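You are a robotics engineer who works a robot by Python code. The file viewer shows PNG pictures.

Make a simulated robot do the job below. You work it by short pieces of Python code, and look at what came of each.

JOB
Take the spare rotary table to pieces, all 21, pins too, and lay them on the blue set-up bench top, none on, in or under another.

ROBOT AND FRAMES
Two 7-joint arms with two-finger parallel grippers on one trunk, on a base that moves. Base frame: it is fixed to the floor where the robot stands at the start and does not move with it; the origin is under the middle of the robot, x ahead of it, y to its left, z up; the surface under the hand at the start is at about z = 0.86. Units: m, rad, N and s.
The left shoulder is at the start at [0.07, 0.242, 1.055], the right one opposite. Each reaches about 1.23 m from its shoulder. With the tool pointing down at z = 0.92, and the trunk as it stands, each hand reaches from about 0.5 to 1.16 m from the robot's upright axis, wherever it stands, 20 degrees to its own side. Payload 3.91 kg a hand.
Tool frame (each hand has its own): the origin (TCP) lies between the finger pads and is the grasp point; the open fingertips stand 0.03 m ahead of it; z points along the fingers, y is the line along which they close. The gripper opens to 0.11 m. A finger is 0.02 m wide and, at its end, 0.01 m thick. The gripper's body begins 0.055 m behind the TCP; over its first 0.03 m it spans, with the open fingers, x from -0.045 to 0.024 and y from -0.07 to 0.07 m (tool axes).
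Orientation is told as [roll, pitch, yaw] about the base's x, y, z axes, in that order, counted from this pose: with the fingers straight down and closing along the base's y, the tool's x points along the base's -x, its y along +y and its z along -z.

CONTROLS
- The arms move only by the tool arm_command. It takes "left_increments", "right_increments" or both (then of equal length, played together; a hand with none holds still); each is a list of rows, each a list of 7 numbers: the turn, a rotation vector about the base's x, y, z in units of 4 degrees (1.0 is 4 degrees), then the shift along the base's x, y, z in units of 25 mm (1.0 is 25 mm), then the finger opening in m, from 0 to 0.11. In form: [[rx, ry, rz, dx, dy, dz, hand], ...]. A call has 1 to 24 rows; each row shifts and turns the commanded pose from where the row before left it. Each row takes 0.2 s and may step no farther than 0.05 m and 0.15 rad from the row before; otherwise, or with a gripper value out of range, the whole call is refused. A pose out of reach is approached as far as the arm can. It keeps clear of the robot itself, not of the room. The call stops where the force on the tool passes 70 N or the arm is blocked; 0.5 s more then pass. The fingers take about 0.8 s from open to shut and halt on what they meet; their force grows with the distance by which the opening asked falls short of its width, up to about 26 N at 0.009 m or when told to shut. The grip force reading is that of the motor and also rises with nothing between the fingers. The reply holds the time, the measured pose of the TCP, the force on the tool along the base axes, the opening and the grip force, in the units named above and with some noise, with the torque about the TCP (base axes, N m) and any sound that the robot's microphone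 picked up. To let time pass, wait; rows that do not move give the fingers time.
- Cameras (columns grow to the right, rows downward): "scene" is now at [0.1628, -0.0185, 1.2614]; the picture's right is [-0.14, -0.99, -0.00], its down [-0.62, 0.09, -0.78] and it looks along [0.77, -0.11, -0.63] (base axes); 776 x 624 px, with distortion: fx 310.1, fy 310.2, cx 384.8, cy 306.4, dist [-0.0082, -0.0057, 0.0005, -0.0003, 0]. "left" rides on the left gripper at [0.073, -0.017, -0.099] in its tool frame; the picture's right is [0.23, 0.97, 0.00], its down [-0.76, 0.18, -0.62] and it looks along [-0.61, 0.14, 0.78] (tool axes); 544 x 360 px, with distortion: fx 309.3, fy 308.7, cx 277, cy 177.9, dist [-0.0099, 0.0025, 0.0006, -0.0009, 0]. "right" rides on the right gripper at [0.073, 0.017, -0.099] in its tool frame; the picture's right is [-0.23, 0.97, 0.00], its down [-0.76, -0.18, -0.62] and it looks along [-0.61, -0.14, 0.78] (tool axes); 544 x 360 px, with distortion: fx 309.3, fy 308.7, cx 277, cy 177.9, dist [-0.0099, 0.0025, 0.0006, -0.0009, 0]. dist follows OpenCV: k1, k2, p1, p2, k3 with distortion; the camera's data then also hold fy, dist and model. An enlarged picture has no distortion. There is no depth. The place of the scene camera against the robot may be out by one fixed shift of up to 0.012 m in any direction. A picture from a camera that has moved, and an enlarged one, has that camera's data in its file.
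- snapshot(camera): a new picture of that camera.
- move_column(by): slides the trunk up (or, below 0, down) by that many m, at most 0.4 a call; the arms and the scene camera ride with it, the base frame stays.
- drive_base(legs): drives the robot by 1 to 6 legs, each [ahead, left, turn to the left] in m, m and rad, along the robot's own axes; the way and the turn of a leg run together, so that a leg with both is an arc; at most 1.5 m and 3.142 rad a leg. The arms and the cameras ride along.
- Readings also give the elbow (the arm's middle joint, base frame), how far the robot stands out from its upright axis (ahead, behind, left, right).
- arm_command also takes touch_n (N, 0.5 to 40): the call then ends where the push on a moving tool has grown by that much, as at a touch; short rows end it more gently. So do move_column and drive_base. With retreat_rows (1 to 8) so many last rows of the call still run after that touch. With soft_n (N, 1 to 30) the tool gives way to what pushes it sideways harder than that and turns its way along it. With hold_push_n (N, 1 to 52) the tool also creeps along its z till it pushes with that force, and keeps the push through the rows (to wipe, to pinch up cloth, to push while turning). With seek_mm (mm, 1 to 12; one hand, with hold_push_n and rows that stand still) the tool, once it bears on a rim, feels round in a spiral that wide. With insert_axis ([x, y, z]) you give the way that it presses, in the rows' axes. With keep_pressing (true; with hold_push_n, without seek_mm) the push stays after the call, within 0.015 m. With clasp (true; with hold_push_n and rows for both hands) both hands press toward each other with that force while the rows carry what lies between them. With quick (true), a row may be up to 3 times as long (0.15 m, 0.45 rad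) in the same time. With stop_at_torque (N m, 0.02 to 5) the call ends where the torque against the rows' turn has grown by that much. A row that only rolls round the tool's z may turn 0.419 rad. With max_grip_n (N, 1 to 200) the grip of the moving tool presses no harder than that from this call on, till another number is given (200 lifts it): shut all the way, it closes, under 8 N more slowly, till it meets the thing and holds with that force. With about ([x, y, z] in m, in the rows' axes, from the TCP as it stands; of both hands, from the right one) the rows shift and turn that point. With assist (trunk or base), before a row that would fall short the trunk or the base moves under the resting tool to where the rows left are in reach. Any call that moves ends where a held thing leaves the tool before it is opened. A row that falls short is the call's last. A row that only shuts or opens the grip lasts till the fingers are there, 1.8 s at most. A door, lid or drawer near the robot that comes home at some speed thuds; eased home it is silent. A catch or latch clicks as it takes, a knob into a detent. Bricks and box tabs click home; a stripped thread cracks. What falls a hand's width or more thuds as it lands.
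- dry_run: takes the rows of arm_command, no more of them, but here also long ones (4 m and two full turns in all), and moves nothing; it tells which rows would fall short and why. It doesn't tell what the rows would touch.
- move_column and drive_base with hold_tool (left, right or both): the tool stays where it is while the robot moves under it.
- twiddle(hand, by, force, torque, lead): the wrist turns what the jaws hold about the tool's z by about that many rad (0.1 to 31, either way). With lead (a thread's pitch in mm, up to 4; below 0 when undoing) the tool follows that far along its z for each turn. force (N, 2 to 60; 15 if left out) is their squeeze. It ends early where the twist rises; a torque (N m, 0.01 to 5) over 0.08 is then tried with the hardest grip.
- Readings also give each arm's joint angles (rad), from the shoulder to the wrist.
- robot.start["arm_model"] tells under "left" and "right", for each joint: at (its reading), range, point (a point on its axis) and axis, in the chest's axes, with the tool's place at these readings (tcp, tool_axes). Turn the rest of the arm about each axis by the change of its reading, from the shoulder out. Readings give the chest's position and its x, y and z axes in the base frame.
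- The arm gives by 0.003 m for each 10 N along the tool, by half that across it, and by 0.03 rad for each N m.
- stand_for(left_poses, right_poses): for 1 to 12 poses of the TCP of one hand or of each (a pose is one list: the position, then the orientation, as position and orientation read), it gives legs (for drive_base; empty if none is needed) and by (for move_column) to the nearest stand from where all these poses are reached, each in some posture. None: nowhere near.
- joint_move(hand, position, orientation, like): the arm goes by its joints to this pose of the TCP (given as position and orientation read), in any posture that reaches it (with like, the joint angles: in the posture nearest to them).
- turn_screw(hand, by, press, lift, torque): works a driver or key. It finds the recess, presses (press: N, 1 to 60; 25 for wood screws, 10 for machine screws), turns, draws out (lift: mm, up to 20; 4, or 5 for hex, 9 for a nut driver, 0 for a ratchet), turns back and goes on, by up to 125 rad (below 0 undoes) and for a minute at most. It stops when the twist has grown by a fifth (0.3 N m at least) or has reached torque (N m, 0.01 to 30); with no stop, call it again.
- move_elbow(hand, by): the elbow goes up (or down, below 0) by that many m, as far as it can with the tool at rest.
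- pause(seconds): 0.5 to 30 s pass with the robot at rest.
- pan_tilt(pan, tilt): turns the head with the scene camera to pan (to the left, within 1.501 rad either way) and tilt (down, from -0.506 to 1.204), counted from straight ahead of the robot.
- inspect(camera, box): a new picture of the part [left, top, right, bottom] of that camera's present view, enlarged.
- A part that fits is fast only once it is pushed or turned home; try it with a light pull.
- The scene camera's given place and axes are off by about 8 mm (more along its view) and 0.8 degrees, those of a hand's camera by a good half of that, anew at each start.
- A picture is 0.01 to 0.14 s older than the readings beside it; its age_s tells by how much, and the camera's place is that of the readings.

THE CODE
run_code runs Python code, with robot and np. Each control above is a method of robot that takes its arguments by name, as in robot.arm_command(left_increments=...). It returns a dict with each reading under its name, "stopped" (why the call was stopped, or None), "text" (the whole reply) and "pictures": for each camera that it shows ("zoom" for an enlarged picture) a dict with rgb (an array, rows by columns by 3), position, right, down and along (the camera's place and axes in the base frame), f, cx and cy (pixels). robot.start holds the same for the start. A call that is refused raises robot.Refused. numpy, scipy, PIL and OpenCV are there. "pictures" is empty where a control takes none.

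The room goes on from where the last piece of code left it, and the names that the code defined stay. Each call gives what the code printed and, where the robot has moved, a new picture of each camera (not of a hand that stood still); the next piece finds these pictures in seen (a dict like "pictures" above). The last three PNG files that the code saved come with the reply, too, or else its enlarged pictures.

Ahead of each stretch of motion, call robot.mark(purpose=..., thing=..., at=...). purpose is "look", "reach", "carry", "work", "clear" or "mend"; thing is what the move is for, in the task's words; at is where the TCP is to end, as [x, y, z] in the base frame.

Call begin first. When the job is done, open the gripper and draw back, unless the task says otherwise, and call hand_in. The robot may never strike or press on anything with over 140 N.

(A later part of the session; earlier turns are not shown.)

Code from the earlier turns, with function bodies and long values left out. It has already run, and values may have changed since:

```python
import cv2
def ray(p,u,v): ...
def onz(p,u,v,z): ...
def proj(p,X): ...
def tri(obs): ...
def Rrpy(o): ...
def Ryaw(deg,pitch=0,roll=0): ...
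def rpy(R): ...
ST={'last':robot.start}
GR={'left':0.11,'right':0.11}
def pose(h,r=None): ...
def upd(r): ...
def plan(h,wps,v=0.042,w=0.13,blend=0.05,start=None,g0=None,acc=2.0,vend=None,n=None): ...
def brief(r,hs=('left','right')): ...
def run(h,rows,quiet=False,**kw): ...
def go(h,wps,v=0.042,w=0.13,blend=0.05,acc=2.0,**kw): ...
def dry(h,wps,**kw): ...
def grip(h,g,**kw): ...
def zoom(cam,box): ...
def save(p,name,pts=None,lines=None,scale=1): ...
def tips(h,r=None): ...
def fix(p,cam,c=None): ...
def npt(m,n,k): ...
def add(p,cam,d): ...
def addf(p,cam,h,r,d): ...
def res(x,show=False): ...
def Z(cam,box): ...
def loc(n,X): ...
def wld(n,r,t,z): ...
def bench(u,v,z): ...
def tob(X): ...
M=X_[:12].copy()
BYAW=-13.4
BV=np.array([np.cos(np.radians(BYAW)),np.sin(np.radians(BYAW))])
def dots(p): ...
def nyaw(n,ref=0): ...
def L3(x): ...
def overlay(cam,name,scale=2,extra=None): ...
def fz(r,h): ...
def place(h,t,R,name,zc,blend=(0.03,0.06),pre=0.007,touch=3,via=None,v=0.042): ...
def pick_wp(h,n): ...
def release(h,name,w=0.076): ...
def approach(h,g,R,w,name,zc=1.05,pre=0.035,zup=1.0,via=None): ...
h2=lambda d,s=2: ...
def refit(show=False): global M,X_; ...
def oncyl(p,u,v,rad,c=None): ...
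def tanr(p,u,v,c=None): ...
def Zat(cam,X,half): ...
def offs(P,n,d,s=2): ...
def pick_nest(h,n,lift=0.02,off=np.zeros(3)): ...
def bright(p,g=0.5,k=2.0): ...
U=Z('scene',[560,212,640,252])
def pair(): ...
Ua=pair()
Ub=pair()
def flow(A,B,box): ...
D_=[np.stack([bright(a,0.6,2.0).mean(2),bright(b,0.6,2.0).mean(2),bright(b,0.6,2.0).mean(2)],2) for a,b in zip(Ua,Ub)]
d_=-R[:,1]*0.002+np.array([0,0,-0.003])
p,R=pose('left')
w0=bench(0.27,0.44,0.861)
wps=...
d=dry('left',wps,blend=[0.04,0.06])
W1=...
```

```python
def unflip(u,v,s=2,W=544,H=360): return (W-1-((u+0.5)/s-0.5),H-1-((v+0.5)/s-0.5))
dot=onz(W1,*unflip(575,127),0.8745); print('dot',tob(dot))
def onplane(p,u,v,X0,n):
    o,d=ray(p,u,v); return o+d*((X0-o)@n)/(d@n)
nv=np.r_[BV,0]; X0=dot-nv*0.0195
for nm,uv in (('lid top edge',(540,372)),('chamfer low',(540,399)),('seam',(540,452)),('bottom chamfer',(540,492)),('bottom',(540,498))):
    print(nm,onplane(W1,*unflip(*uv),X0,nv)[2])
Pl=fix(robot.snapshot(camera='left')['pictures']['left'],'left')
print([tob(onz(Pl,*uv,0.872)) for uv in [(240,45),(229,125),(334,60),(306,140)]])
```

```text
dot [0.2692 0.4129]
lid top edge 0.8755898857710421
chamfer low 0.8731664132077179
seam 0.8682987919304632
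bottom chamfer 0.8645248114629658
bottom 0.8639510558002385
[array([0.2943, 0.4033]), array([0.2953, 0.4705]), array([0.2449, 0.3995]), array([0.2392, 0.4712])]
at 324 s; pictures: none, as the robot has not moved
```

```python
g=bench(0.268,0.439,0.8978)
robot.mark(purpose='reach',thing='upper shell of a workpiece of the rotary table',at=L3(g))
r=go('left',[(g+[0,0,0.025],Ryaw(BYAW),0.07),(g,None,None)],v=0.015,w=0.08,blend=0.015)
p,R=pose('left')
if abs(p[2]-g[2])>0.0009: r=go('left',[(np.r_[p[:2],g[2]],None,None)],acc=0)
r=grip('left',0.0)
p,R=pose('left'); ST['zg']=p[2]
robot.mark(purpose='work',thing='upper shell of a workpiece of the rotary table',at=L3(p+[0,0,0.012]))
r=go('left',[(p+[0,0,0.012],None,None)],v=0.004,acc=0)
W3=Zat('scene',bench(0.268,0.42,0.875),25); save(W3,'a.png')
```

```text
left p [ 0.9485 -0.0697  0.9028] rpy [ -0.5   0.1 -13.5] F [-0.3, 1.5, 9.3] T [-0.35, 0.16, 0.0] w 0.07 gf 0.1
  t 326.5 stopped: None []
left p [ 0.9484 -0.0695  0.9023] rpy [ -1.3   0.1 -13.4] F [2.5, 2.6, 17.5] T [-0.65, 0.24, 0.0] w 0.0702 gf 0.1
  t 327.0 stopped: None []
left p [ 0.9483 -0.0719  0.8935] rpy [  0.1   0.3 -13.5] F [0.8, -0.2, 0.3] T [-0.01, 0.0, -0.04] w 0.0002 gf 20.3
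  t 328.4 stopped: None []
left p [ 0.9485 -0.0711  0.904 ] rpy [  0.1   0.3 -13.5] F [-0.1, -0.4, 0.1] T [0.0, -0.01, -0.03] w 0.0002 gf 20.2
  t 329.5 stopped: None []
at 330 s; pictures: scene, left, a.png
```

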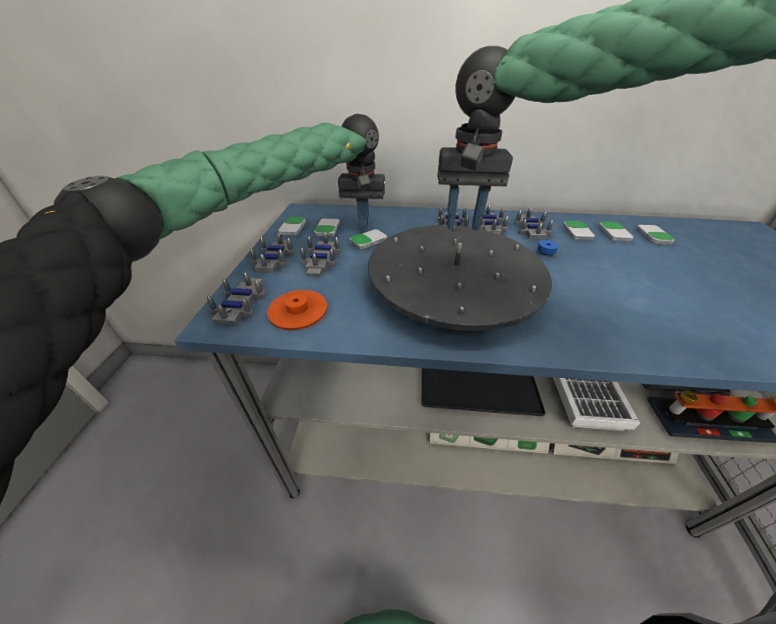

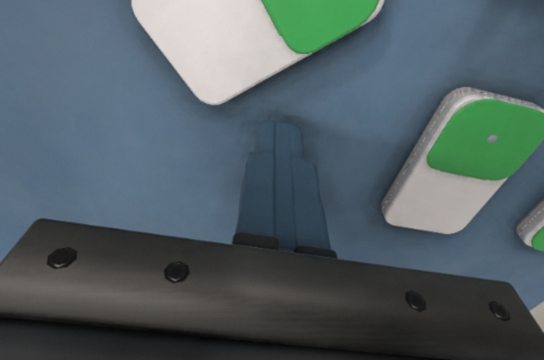

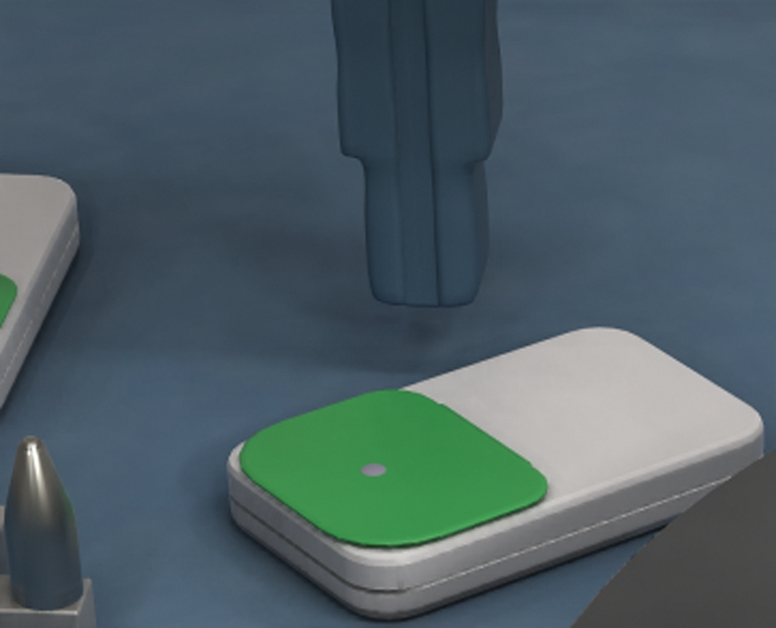

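```python
Pl=fix(robot.snapshot(camera='left')['pictures']['left'],'left')
def greenfit(p,z=0.8745):
    im=np.array(p['rgb']).astype(int); gm=((im[...,1]>im[...,0]+30)&(im[...,1]>im[...,2]+20)).astype(np.uint8)
    cs,_=cv2.findContours(gm,cv2.RETR_EXTERNAL,cv2.CHAIN_APPROX_NONE); out=[]
    for c in cs:
        if cv2.contourArea(c)<400: continue
        Q=np.array([tob(onz(p,*q,z)) for q in c[::3,0].astype(float)]); (cx,cy),(a,b),ang=cv2.minAreaRect((Q*1000).astype(np.float32)); out.append(np.round([cx,cy,a,b,ang],1))
    return out
W3=Zat('scene',bench(0.30,0.39,0.875),32); print(greenfit(W3)); print([(tob(onz(W3,*d[0],0.8745))) for d in dots(W3)])
a=tob(onz(Pl,232,100,0.873)); b=tob(onz(Pl,300,61,0.873)); c=tob(onz(Pl,138,27,0.873)); d=tob(onz(Pl,195,97,0.873)); print(a,b,c,d,np.degrees(np.arctan2(*(a-b))),np.degrees(np.arctan2(*(c-d))))
print('neighbour',greenfit(Pl), tob(M[:2]))
print(ST['last']['left_joint angles'],ST['last']['left_elbow'])
save(W3,'a.png',np.array([bench(u,v,0.873) for u in (0.26,0.30,0.34) for v in (0.35,0.39,0.43)]))
```

```text
[array([274. , 364.6,  42.7,  52.6,  41.9])]
[array([0.2718, 0.3637])]
[0.2969 0.4231] [0.2715 0.3996] [0.3367 0.4006] [0.3133 0.4252] 47.34386650672236 136.41447085404005
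neighbour [array([170.3, 417.1,  42.1,  52.1,  90. ]), array([268.3, 385.4,  43.3,  19. ,  12.7])] [0.495  0.2103]
[1.606, 0.187, -1.524, 1.11, -1.567, 1.63, -2.45] [0.6095, 0.3039, 1.0726]
at 330 s; pictures: a.png
```

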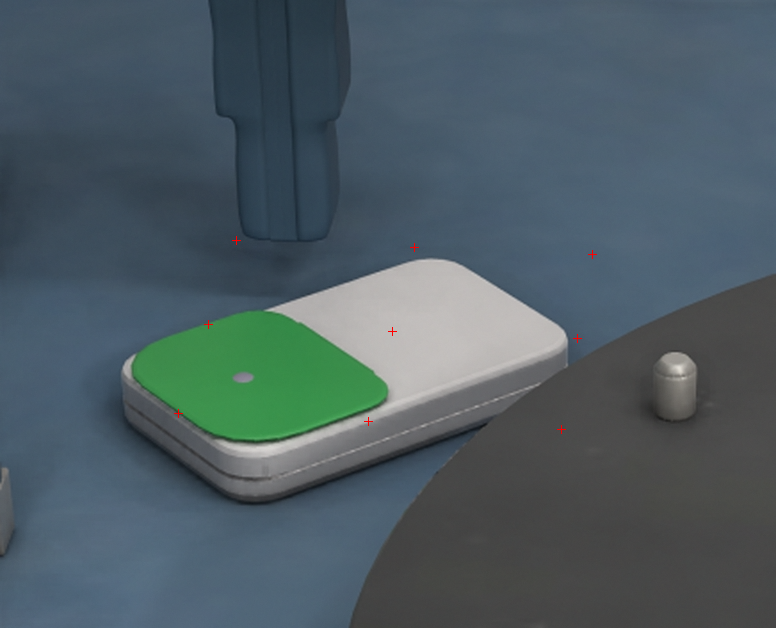

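```python
g=bench(0.2925,0.3825,0.8978); p,R=pose('left'); GR['left']=0.0
robot.mark(purpose='mend',thing='shoved workpiece of the rotary table',at=L3(g))
r=go('left',[(p+[0,0,0.035],Ryaw(-25),0.035),(g+[0,0,0.04],Ryaw(BYAW-47),0.082),(g+[0,0,0.02],None,None)],v=0.018,w=0.11,blend=0.02)
Pl=fix(robot.snapshot(camera='left')['pictures']['left'],'left'); print(greenfit(Pl),[(tob(onz(Pl,*d[0],0.8745))) for d in dots(Pl)],tob(r['left_position']))
T=tips('left'); T[:,2]=0.873
save(Pl,'a.png',T,scale=2)
```

```text
left p [ 0.9084 -0.0762  0.9365] rpy [ -0.1   0.1 -49.6] F [-0.1, 1.0, -0.5] T [0.02, -0.01, 0.0] w 0.0754 gf 0.1
  t 331.5 stopped: None []
[array([172. , 415.9,  47. ,  42.2,   0.7]), array([275.1, 365.3,  42.1,  51.4,  42.2])] [array([0.273 , 0.3643]), array([0.1689, 0.4141])] [0.2852 0.4004]
at 332 s; pictures: scene, left, a.png
```

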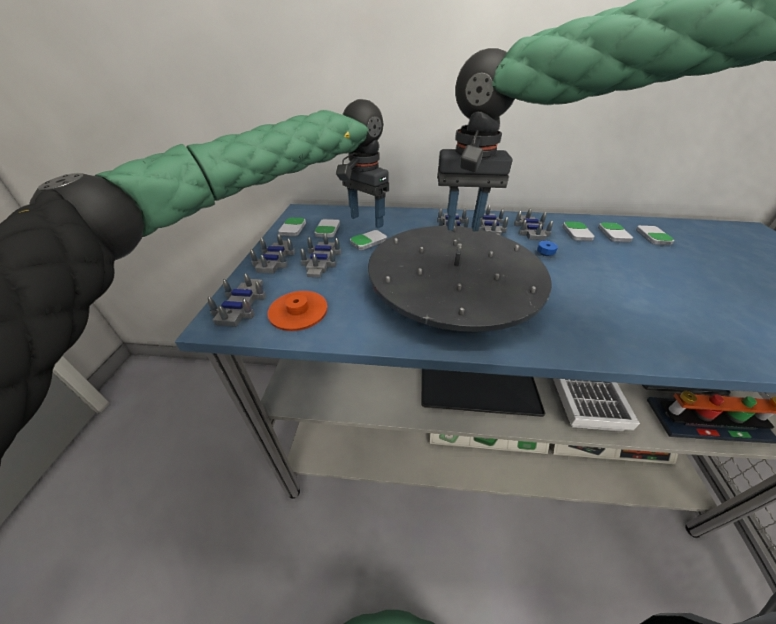

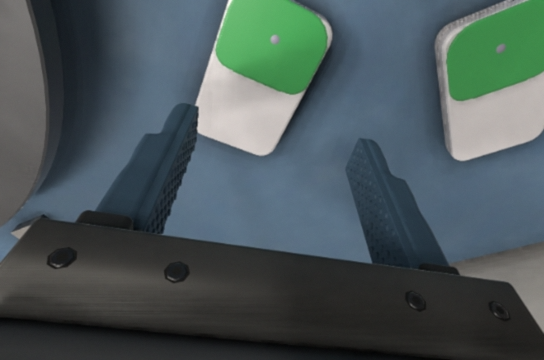

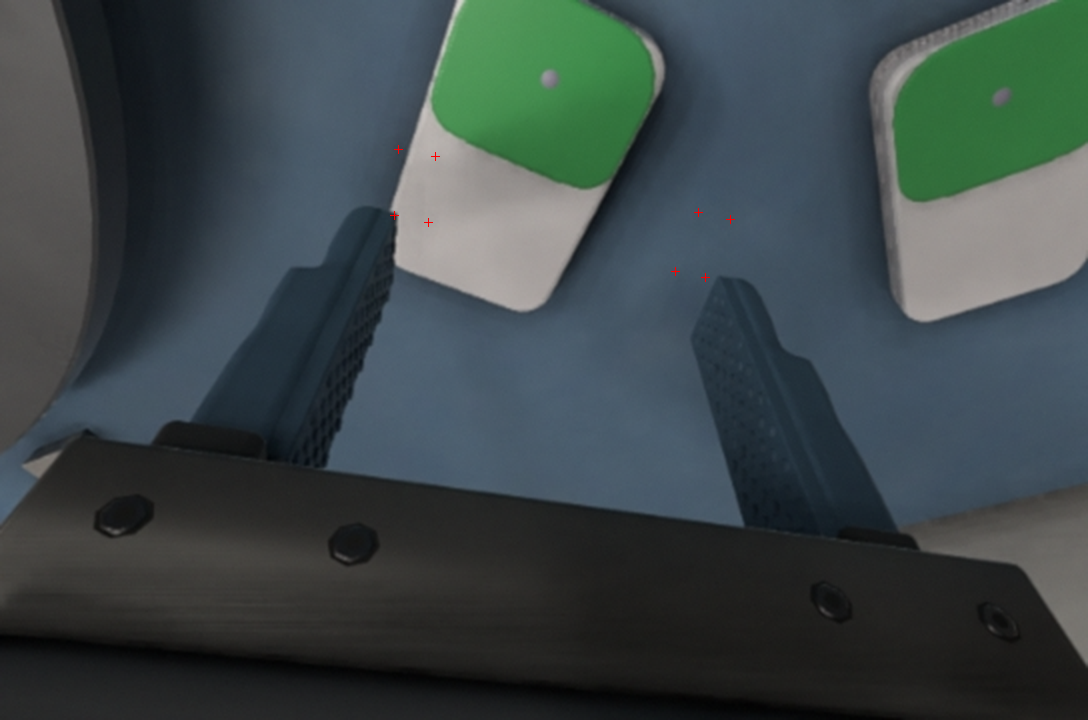

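```python
print(r['text'])
rows=plan('left',[(p+[0,0,0.035],Ryaw(-25),0.035),(g+[0,0,0.04],Ryaw(BYAW-47),0.082),(g+[0,0,0.02],None,None)],v=0.018,w=0.11,blend=0.02,start=(p,R),g0=0.0)
print(np.array(rows)); print(p+np.array(rows)[:,3:6].sum(0)*0.025,g)
print(robot.snapshot(camera='left')['pictures']['left']['position'])
```

```text
time_s: 331.5
left_position: [0.9084, -0.0762, 0.9365]
left_orientation: [-0.002, 0.001, -0.865]
left_force: [-0.1, 1.0, -0.5]
left_wrist_torque: [0.02, -0.01, 0.0]
left_gripper_width: 0.0754
left_grip_force: 0.1
left_joint angles: [1.613, 0.227, -1.473, 1.244, -1.571, 1.679, -2.988]
left_elbow: [0.6058, 0.3292, 1.0838]
left hand out of reach, approached as far as the arm can: row 8 (row 8: joint 7 at its end (1 is at the shoulder); short by 0.008 m and 0.105 rad)
right_position: [0.6773, -0.2373, 1.0179]
right_orientation: [0.005, 0.001, -0.227]
right_force: [-0.9, 0.5, 0.0]
right_wrist_torque: [0.0, 0.0, -0.02]
right_gripper_width: 0.0346
right_grip_force: 0.1
right_joint angles: [-0.726, 2.347, 0.836, 2.023, 2.051, -1.286, 1.173]
right_elbow: [0.3543, -0.6116, 1.3346]
left joints allow a turn about the tool's z of: [0.0, -5.934]
trunk travel left (down, up): [-0.496, 0.444]
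robot x, y, heading: [-0.0015, 0.0004, 0.001]
stands out: [0.967, 0.27, 0.413, 0.709]
chest position: [0.0105, -0.004, 1.0541]
chest axes: [[0.9999, 0.0, -0.0106], [0.0, 1.0, 0.0024], [0.0106, -0.0024, 0.9999]]
head pan, tilt: [-0.14, 0.672]
[[-0.0046 -0.0077 -0.3542  0.      0.      0.172   0.0043]
 [-0.0137 -0.0232 -1.0627  0.      0.      0.5159  0.0172]
 [-0.0189 -0.032  -1.498  -0.2023 -0.0276  0.5367  0.0352]
 [ 0.      0.     -1.5053 -0.2547 -0.0348  0.1257  0.0432]
 [ 0.      0.     -1.5053 -0.3569 -0.0487  0.0333  0.0512]
 [ 0.      0.     -1.5053 -0.4028 -0.055  -0.0082  0.0591]
 [ 0.      0.     -1.5053 -0.4021 -0.0549 -0.0085  0.0671]
 [ 0.      0.     -1.5053 -0.3404 -0.0465 -0.0384  0.0751]
 [ 0.      0.     -1.2927 -0.2912 -0.0398 -0.1254  0.082 ]
 [ 0.      0.      0.     -0.1176 -0.016  -0.4792  0.082 ]
 [ 0.      0.      0.      0.      0.     -0.172   0.082 ]]
[ 0.8893 -0.0792  0.9178] [ 0.8893 -0.0792  0.8978]
[ 0.8458 -0.0324  1.036 ]
at 332 s; pictures: none, as the robot has not moved
```

```python
def run(h,rows,quiet=False,**kw):
    r=None
    for i in range(0,len(rows),24):
        r=upd(robot.arm_command(**{h+'_increments':rows[i:i+24]},**kw))
        GR[h]=rows[i:i+24][-1][6]
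        sh=[l for l in r['text'].split('\n') if 'out of reach' in l]
        if sh: print(sh); r['stopped']=r['stopped'] or sh[0]
        if r['stopped']: break
    if not quiet: brief(r,(h,))
    return r
g=bench(0.292,0.382,0.8978); p,R=pose('left')
wps=[(g+[0,0,0.02],Ryaw(-47),0.084)]
d=dry('left',wps+[(g,None,None)],v=0.012)
if 'every row' in d['text']:
    robot.mark(purpose='mend',thing='shoved workpiece of the rotary table',at=L3(g))
    r=go('left',wps,v=0.015)
    print(tob(r['left_position']))
    if not r['stopped'] and np.linalg.norm(np.array(r['left_position'][:2])-g[:2])<0.006:
        r=go('left',[(g,None,None)],v=0.005,acc=0,touch_n=4)
    Pl=fix(robot.snapshot(camera='left')['pictures']['left'],'left'); print(tob(r['left_position']))
```

```text
6 every row is in reach
left p [ 0.888  -0.0792  0.9203] rpy [ -0.1  -0.4 -47.2] F [-0.3, -0.4, 0.0] T [-0.02, -0.03, 0.02] w 0.0832 gf 0.1
  t 333.0 stopped: None []
[0.2928 0.3812]
left p [ 0.8892 -0.0792  0.8965] rpy [ -0.1  -0.4 -47.2] F [0.0, 0.9, -0.6] T [0.02, -0.03, -0.01] w 0.0832 gf 0.2
  t 334.4 stopped: None []
[0.2925 0.3824]
at 334 s; pictures: scene, left
```

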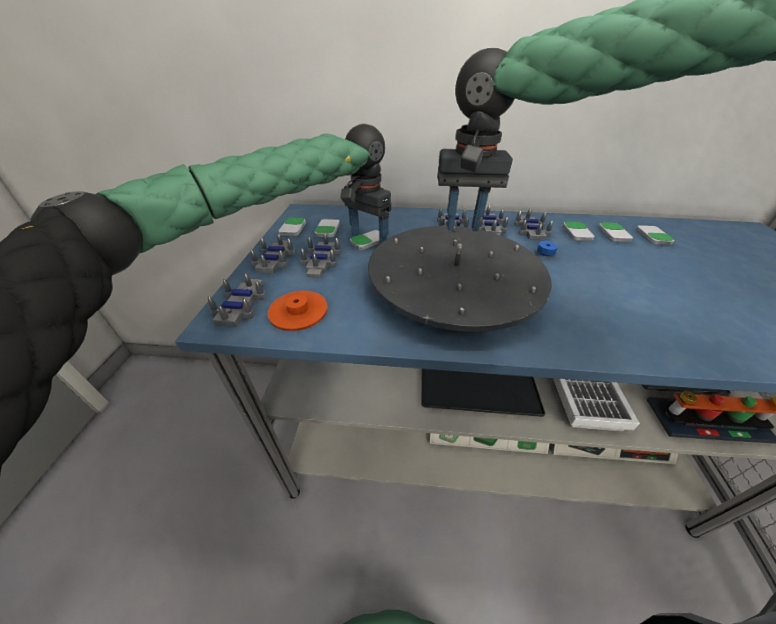

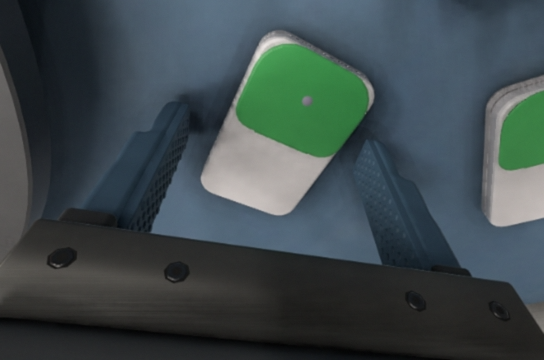

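```python
robot.mark(purpose='work',thing='upper shell of a workpiece of the rotary table',at=L3(g+[0,0,0.012]))
r=run('left',[[0,0,0,0,0,0.055,0.07],[0,0,0,0,0,0,0.0]],max_grip_n=12)
if r['left_grip_force']<8: r=run('left',[[0,0,0,0,0,0,0.0]])
assert 0.05<r['left_gripper_width']<0.058
p,R=pose('left'); ST['zg']=p[2]
r=go('left',[(p+[0,0,0.012],None,None)],v=0.004,acc=0)
W3=Zat('scene',bench(0.285,0.38,0.88),25); save(W3,'a.png')
```

```text
left p [ 0.89   -0.0795  0.8983] rpy [ -0.1  -0.3 -47.2] F [0.8, -0.5, 0.5] T [-0.01, 0.0, 0.01] w 0.0551 gf 10.0
  t 336.7 stopped: None []
left p [ 0.8886 -0.0788  0.9106] rpy [  0.   -0.3 -47.2] F [0.4, -0.8, -0.6] T [0.03, 0.01, -0.01] w 0.0553 gf 9.8
  t 337.9 stopped: None []
at 338 s; pictures: scene, left, a.png
```

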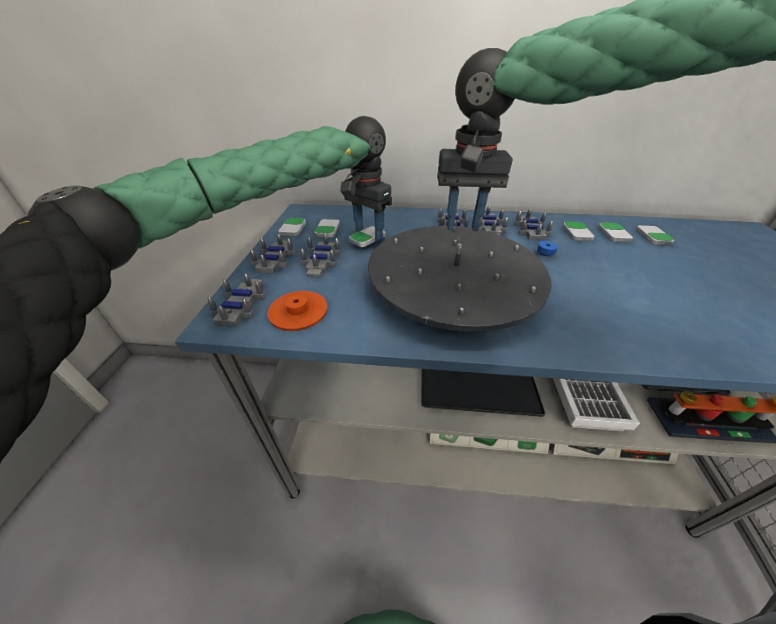

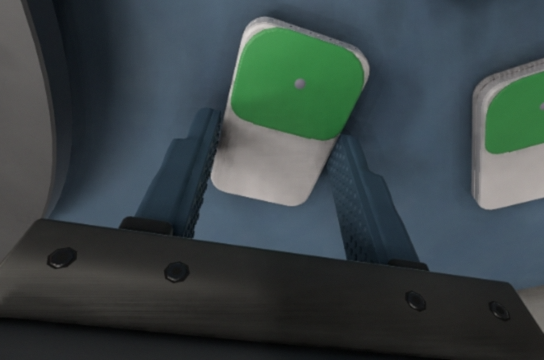

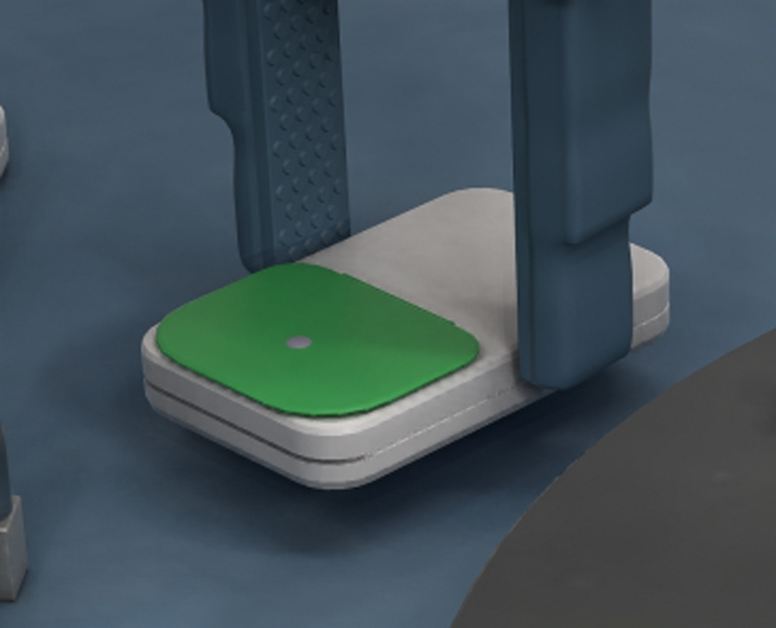

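```python
t=bench(0.272,0.44,ST['zg']); p,R=pose('left')
robot.mark(purpose='mend',thing='shoved workpiece of the rotary table',at=L3(t))
r=go('left',[(t+[0,0,0.012],Ryaw(-8),None),(t+[0,0,0.005],None,None)],v=0.02,w=0.11,blend=0.005)
p,R=pose('left')
r=go('left',[(np.r_[p[:2],t[2]-0.004],None,None)],v=0.003,acc=0,touch_n=2.5)
for nm,(u,v) in zip('abc',((0.072,0.115),(0.075,0.29),(0.19,0.275))):
    save(Zat('scene',bench(u,v,0.88),36 if nm=='a' else 30),nm+'.png',scale=1.3)
```

```text
left p [ 0.9501 -0.0745  0.9031] rpy [ 0.2  0.2 -8.1] F [-0.2, -0.1, 1.1] T [0.04, 0.04, -0.01] w 0.0553 gf 10.3
  t 340.2 stopped: None []
left p [ 0.9512 -0.0742  0.8979] rpy [ 0.1  0.2 -8.1] F [-0.4, -0.2, -0.6] T [0.0, 0.01, 0.03] w 0.055 gf 9.8
  t 341.4 stopped: stopped in row 3 (left hand): the force on the tool changed by as much as was asked; the commanded pose now lies on the row's line, as far along as the tool got []
at 341 s; pictures: scene, left, a.png, b.png, c.png
```

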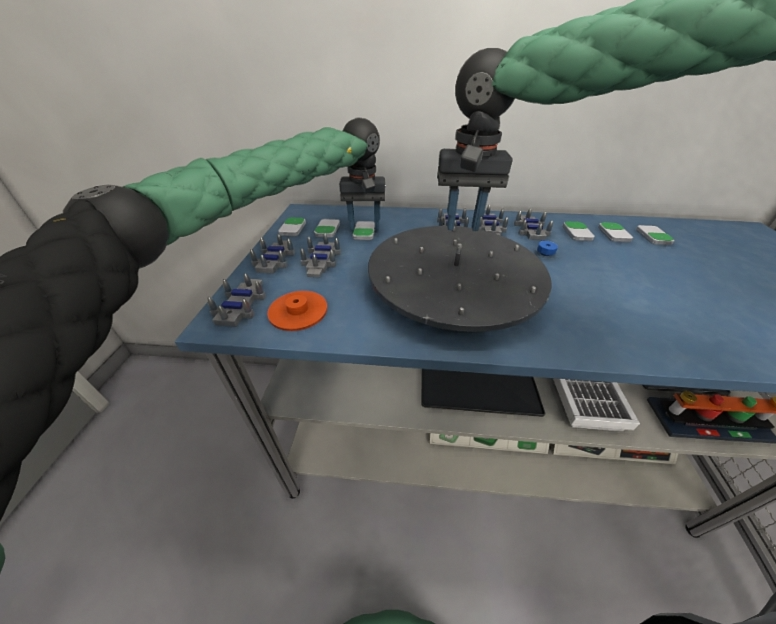

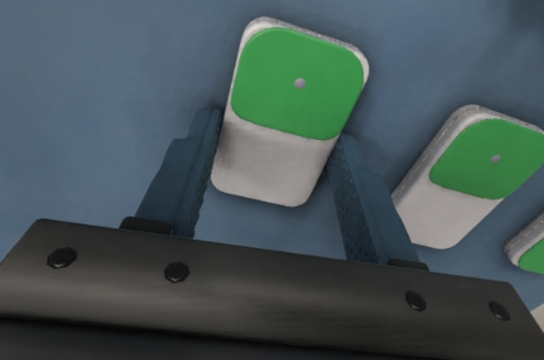

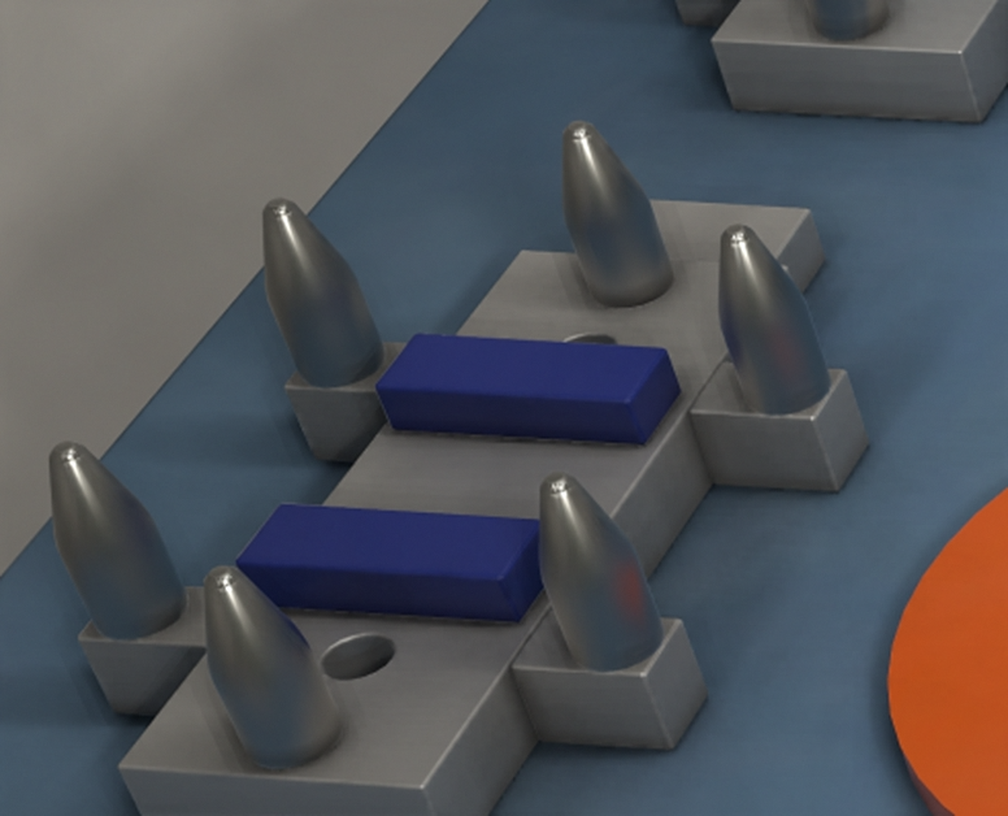

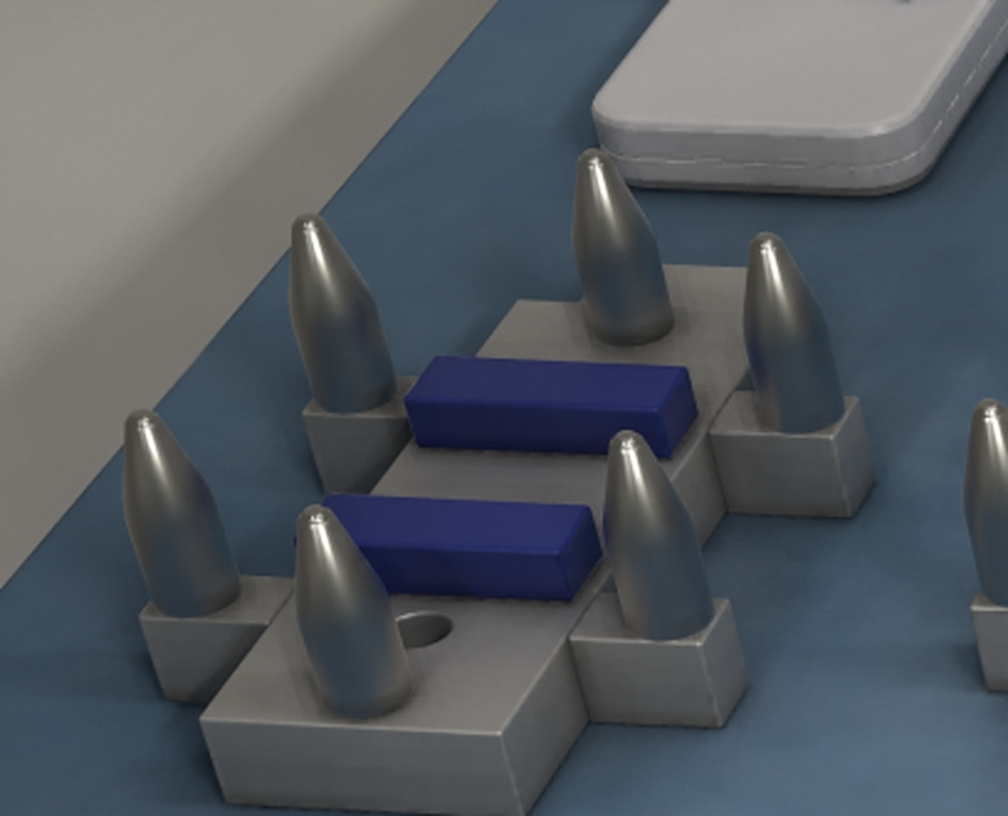

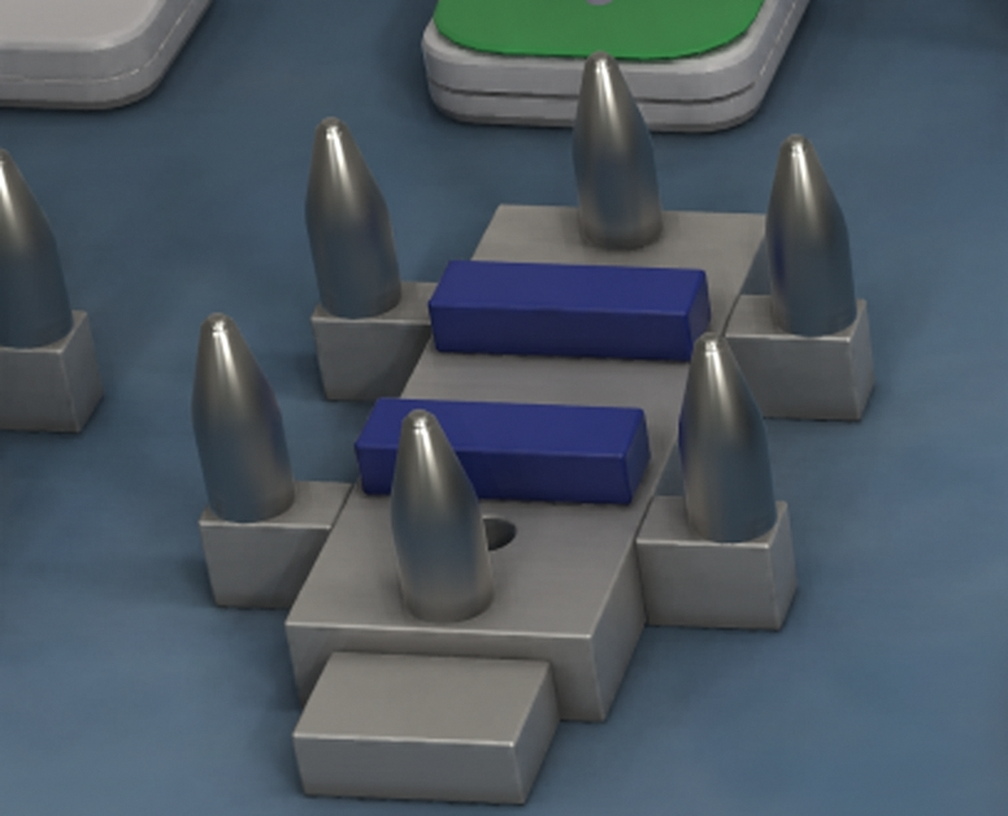

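```python
release('left','shoved workpiece of the rotary table',0.07)
NP={'BL':(np.array([0.8195,0.0432]),-13.3),'FL':(np.array([0.8396,0.1555]),166.4),'F':(np.array([0.6708,0.2000]),166.2),
    'FR':(np.array([0.892,-0.5305]),166.6),'BR':(np.array([0.9289,-0.4239]),-13.6),'B':(np.array([0.9443,-0.3185]),-13.4)}
RT={'O':(0.1686,0),'I':(0.0674,0),'so+':(0.146,0.0338),'so-':(0.146,-0.0338),'si+':(0.0903,0.0338),'si-':(0.0903,-0.0338)}
def bp(n,k,z=0.900):
    c,a=NP[n]; a=np.radians(a); r_,t_=RT[k] if isinstance(k,str) else k; r_-=0.117
    return np.array([c[0]+r_*np.cos(a)-t_*np.sin(a),c[1]+r_*np.sin(a)+t_*np.cos(a),z])
g=bp('BL','O',0.9055)
approach('left',g,Ryaw(BYAW),0.03,'end pin of a nest of the rotary table',zc=0.975,pre=0.045,zup=0.97)
P=overlay('left','a.png',extra=[bp(n,k) for n in ('BL','FL') for k in RT])
W=Zat('left',bp('BL','O',0.885),50); save(W,'b.png',scale=1.8)
```

```text
7 every row is in reach
left p [0.8706 0.0329 0.952 ] rpy [  0.1  -0.2 -13.6] F [0.7, -0.2, 0.3] T [0.03, 0.01, 0.01] w 0.0418 gf 0.1
  t 344.0 stopped: None []
at 344 s; pictures: scene, left, a.png, b.png
```

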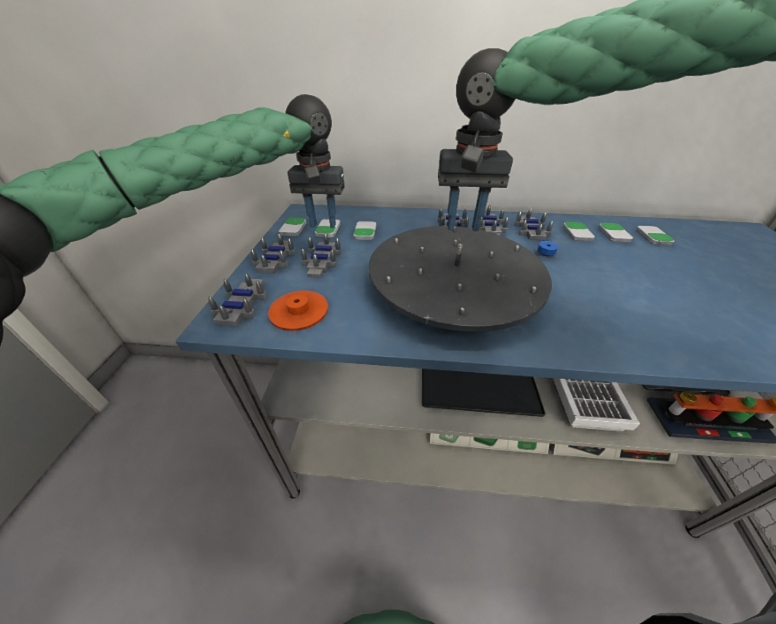

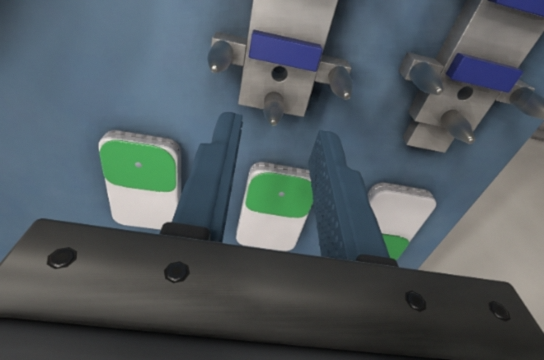

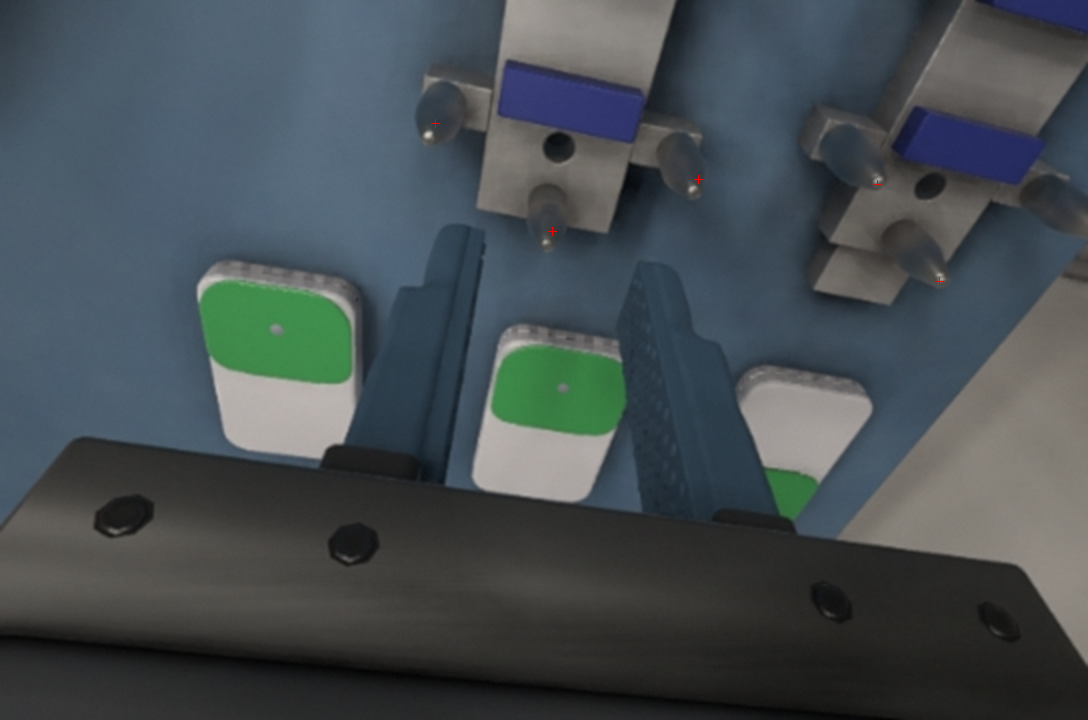

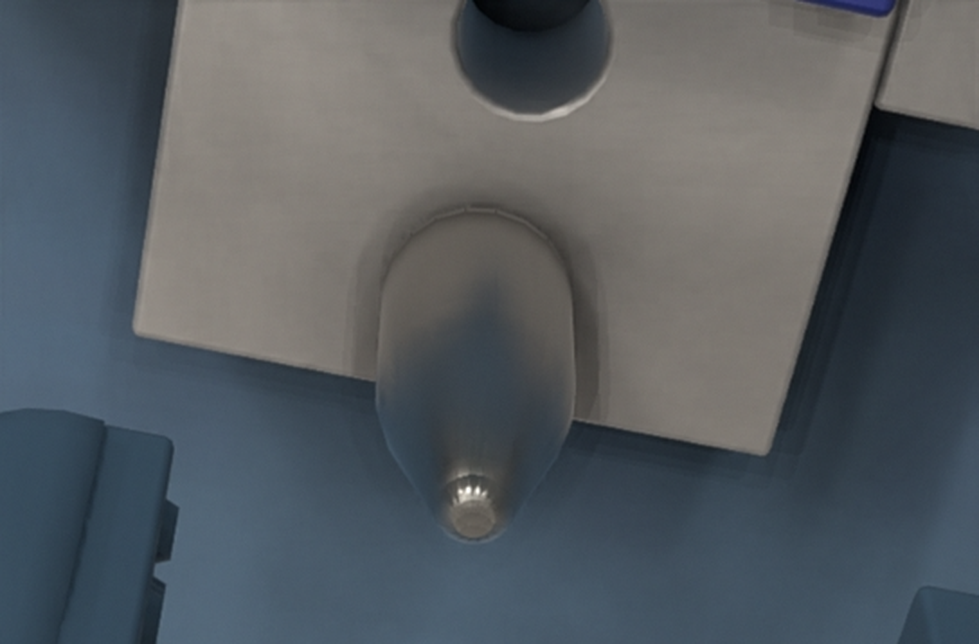

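```python
ims=[bright(Z('left',b),0.8,1.4) for b in ([185,20,275,80],[300,45,390,105],[385,40,475,100],[410,90,500,150])]
save(np.vstack([np.hstack(ims[:2]),np.hstack(ims[2:])]),'a.png',scale=1.3)
Xo=onz(W,472/1.8,515/1.8,0.9005); print(Xo,bp('BL','O'))
```

```text
[0.8738 0.0298 0.9005] [0.8697 0.0313 0.9   ]
at 344 s; pictures: a.png
```

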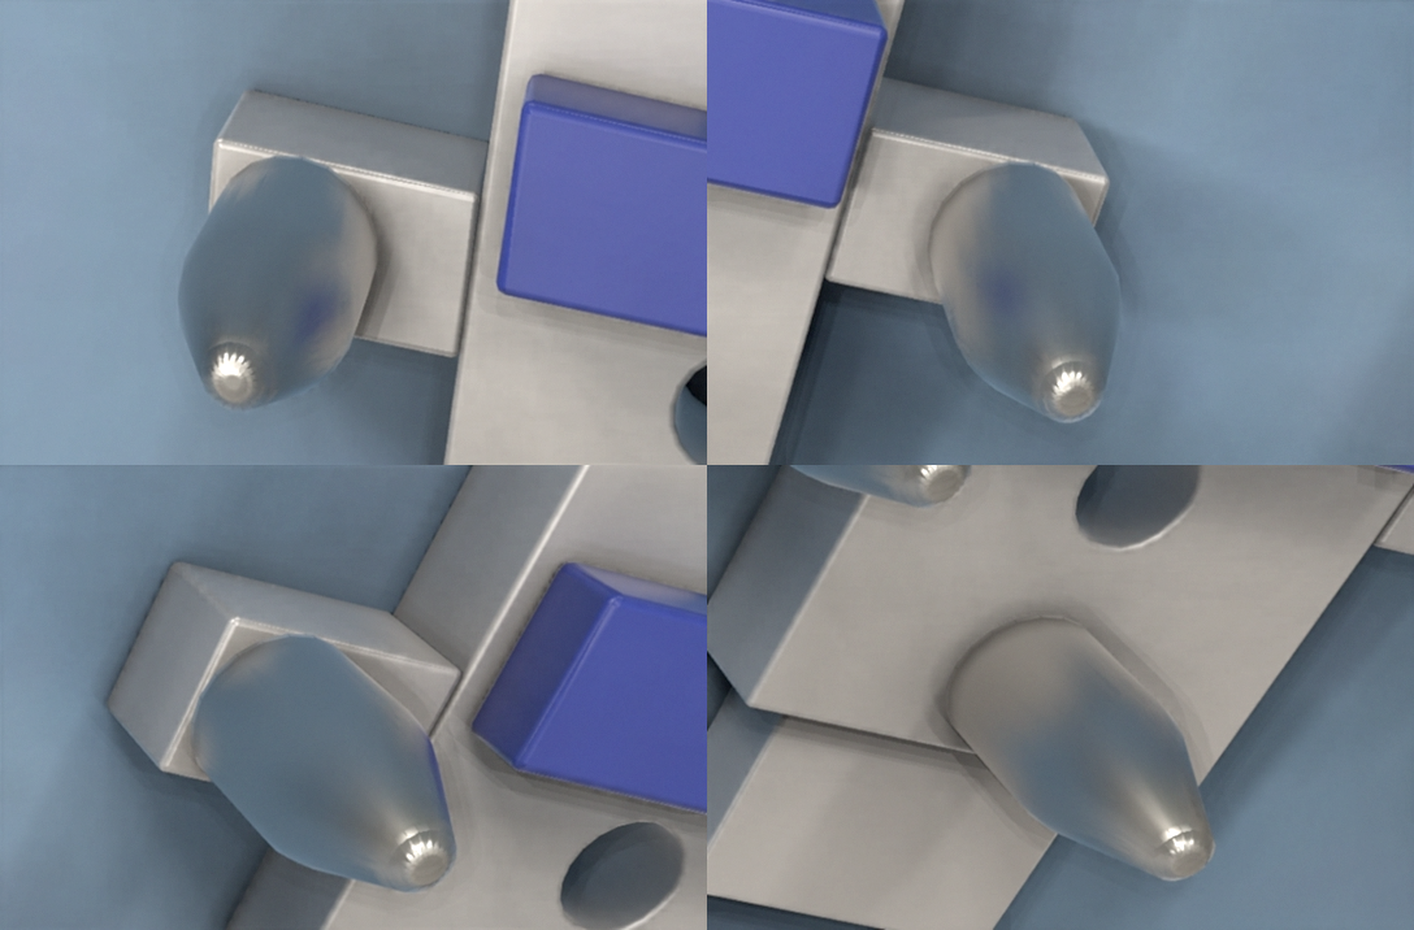

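```python
g=np.r_[Xo[:2],0.906]
robot.mark(purpose='reach',thing='end pin of a nest of the rotary table',at=L3(g))
r=go('left',[(g+[0,0,0.025],Ryaw(BYAW),0.03),(g,None,0.028)],v=0.015,blend=0.01,max_grip_n=200)
assert abs(r['left_force'][2])<3
r=grip('left',0.0)
p,R=pose('left'); ST['zg']=p[2]
robot.mark(purpose='work',thing='end pin of a nest of the rotary table',at=L3(p+[0,0,0.008]))
r=go('left',[(p+[0,0,0.008],None,None)],v=0.003,acc=0)
W3=Zat('scene',bench(0.19,0.29,0.885),30); save(W3,'a.png')
```

```text
left p [0.8728 0.0303 0.906 ] rpy [  0.2   0.1 -13.6] F [0.1, -0.2, -0.1] T [0.0, -0.01, 0.0] w 0.0284 gf 0.0
  t 345.8 stopped: None []
left p [0.8732 0.0292 0.9065] rpy [  0.3   0.1 -13.6] F [-0.4, -0.9, 0.4] T [-0.01, 0.01, 0.04] w 0.0104 gf 26.0
  t 346.4 stopped: None []
left p [0.8723 0.0306 0.9128] rpy [  0.3   0.1 -13.6] F [0.2, -0.1, -1.3] T [-0.02, -0.05, 0.01] w 0.0104 gf 26.6
  t 347.3 stopped: None []
at 347 s; pictures: scene, left, a.png
```

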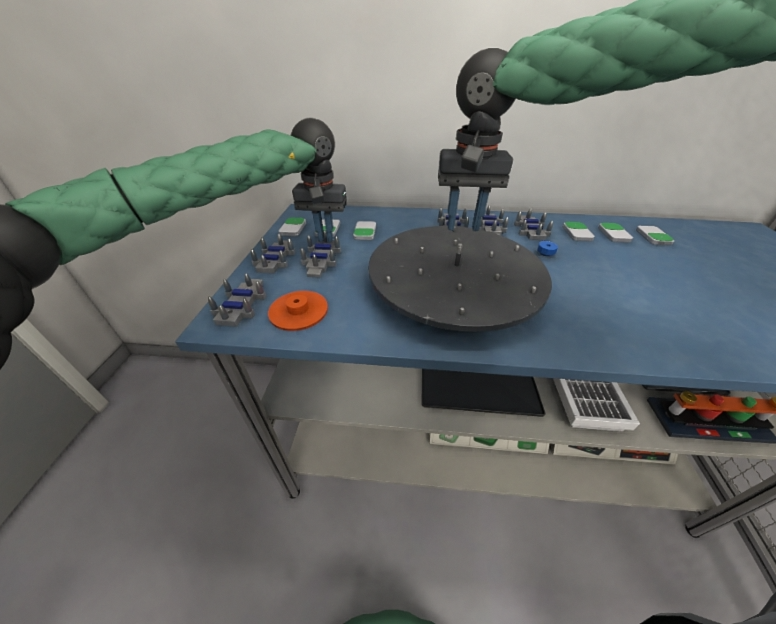

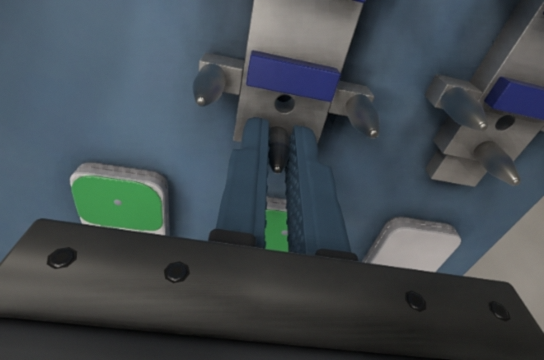

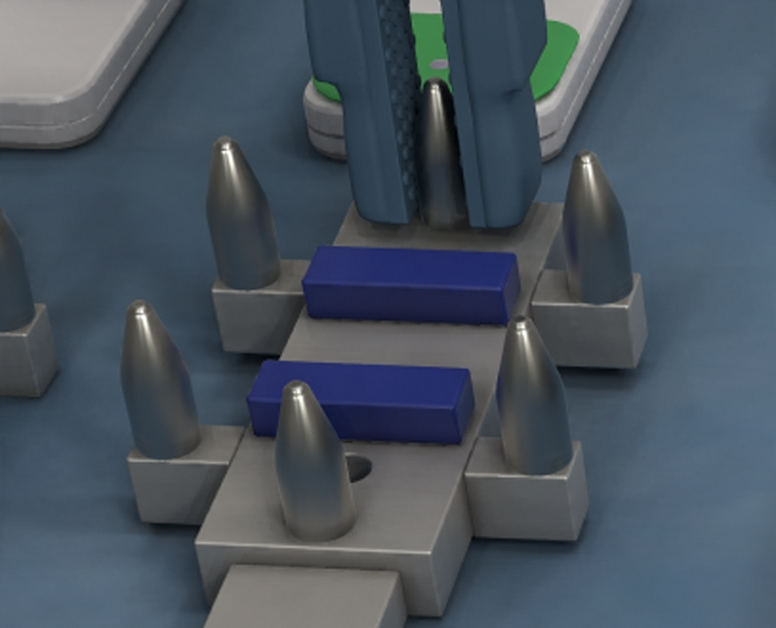

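```python
p,R=pose('left')
robot.mark(purpose='carry',thing='back-left nest of the rotary table',at=L3([p[0],p[1],ST['zg']]))
r=go('left',[(np.r_[p[:2],ST['zg']-0.0005],None,None)],v=0.004,acc=0)
release('left','end pin of a nest of the rotary table',0.03)
def pulltest(h,g,R,name,zc,touch=14,w=0.026):
    p,_=pose(h)
    robot.mark(purpose='reach',thing=name,at=L3(g))
    wps=([(np.r_[p[:2],zc],None,None)] if p[2]<zc-0.005 else [])+[(np.r_[g[:2],zc],R,w),(g+[0,0,0.006],None,None)]
    r=go(h,wps,v=0.025,blend=0.015); assert not r['stopped'] and abs(r[h+'_force'][2])<3
    r=go(h,[(g,None,None)],v=0.004,acc=0,touch_n=3)
    r=grip(h,0.0); p,_=pose(h); ST['zg']=p[2]
    robot.mark(purpose='work',thing=name,at=L3(p+[0,0,0.012]))
    r=go(h,[(p+[0,0,0.012],None,None)],v=0.002,acc=0,touch_n=touch); print('rise',r[h+'_position'][2]-p[2])
    return r
r=pulltest('right',wld('BR',0.0835,0,0.9435),Ryaw(BYAW),'inner dowel pin of the rotary table',0.995,touch=16)
W=Zat('right',wld('BR',0.0835,0,0.918),45); save(W,'a.png',scale=1.5)
```

```text
left p [0.8737 0.0298 0.9078] rpy [  0.3   0.2 -13.6] F [0.5, 0.0, -0.7] T [-0.02, 0.01, 0.0] w 0.0104 gf 26.0
  t 348.1 stopped: None []
right p [ 0.6943 -0.3171  0.9495] rpy [  0.    0.1 -13.5] F [0.6, 1.7, -0.2] T [0.03, -0.03, 0.0] w 0.0255 gf 0.1
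  t 351.3 stopped: None []
right p [ 0.6963 -0.3163  0.9426] rpy [ -0.1   0.2 -13.5] F [0.1, 0.0, 0.1] T [-0.01, 0.0, 0.0] w 0.0255 gf 0.0
  t 352.1 stopped: None []
right p [ 0.6947 -0.3185  0.9428] rpy [ -0.2   0.2 -13.5] F [-1.4, -7.6, -0.1] T [-0.07, -0.01, 0.04] w 0.0079 gf 26.0
  t 353.0 stopped: None []
right p [ 0.6946 -0.3185  0.9429] rpy [ -0.2   0.1 -13.5] F [-2.0, -4.5, 0.6] T [-0.09, 0.02, 0.0] w 0.0079 gf 25.6
  t 354.7 stopped: stopped in row 6 (right hand): the force on the tool changed by as much as was asked; the commanded pose now lies on the row's line, as far along as the tool got []
rise 9.999999999998899e-05
at 355 s; pictures: scene, right, left, a.png
```

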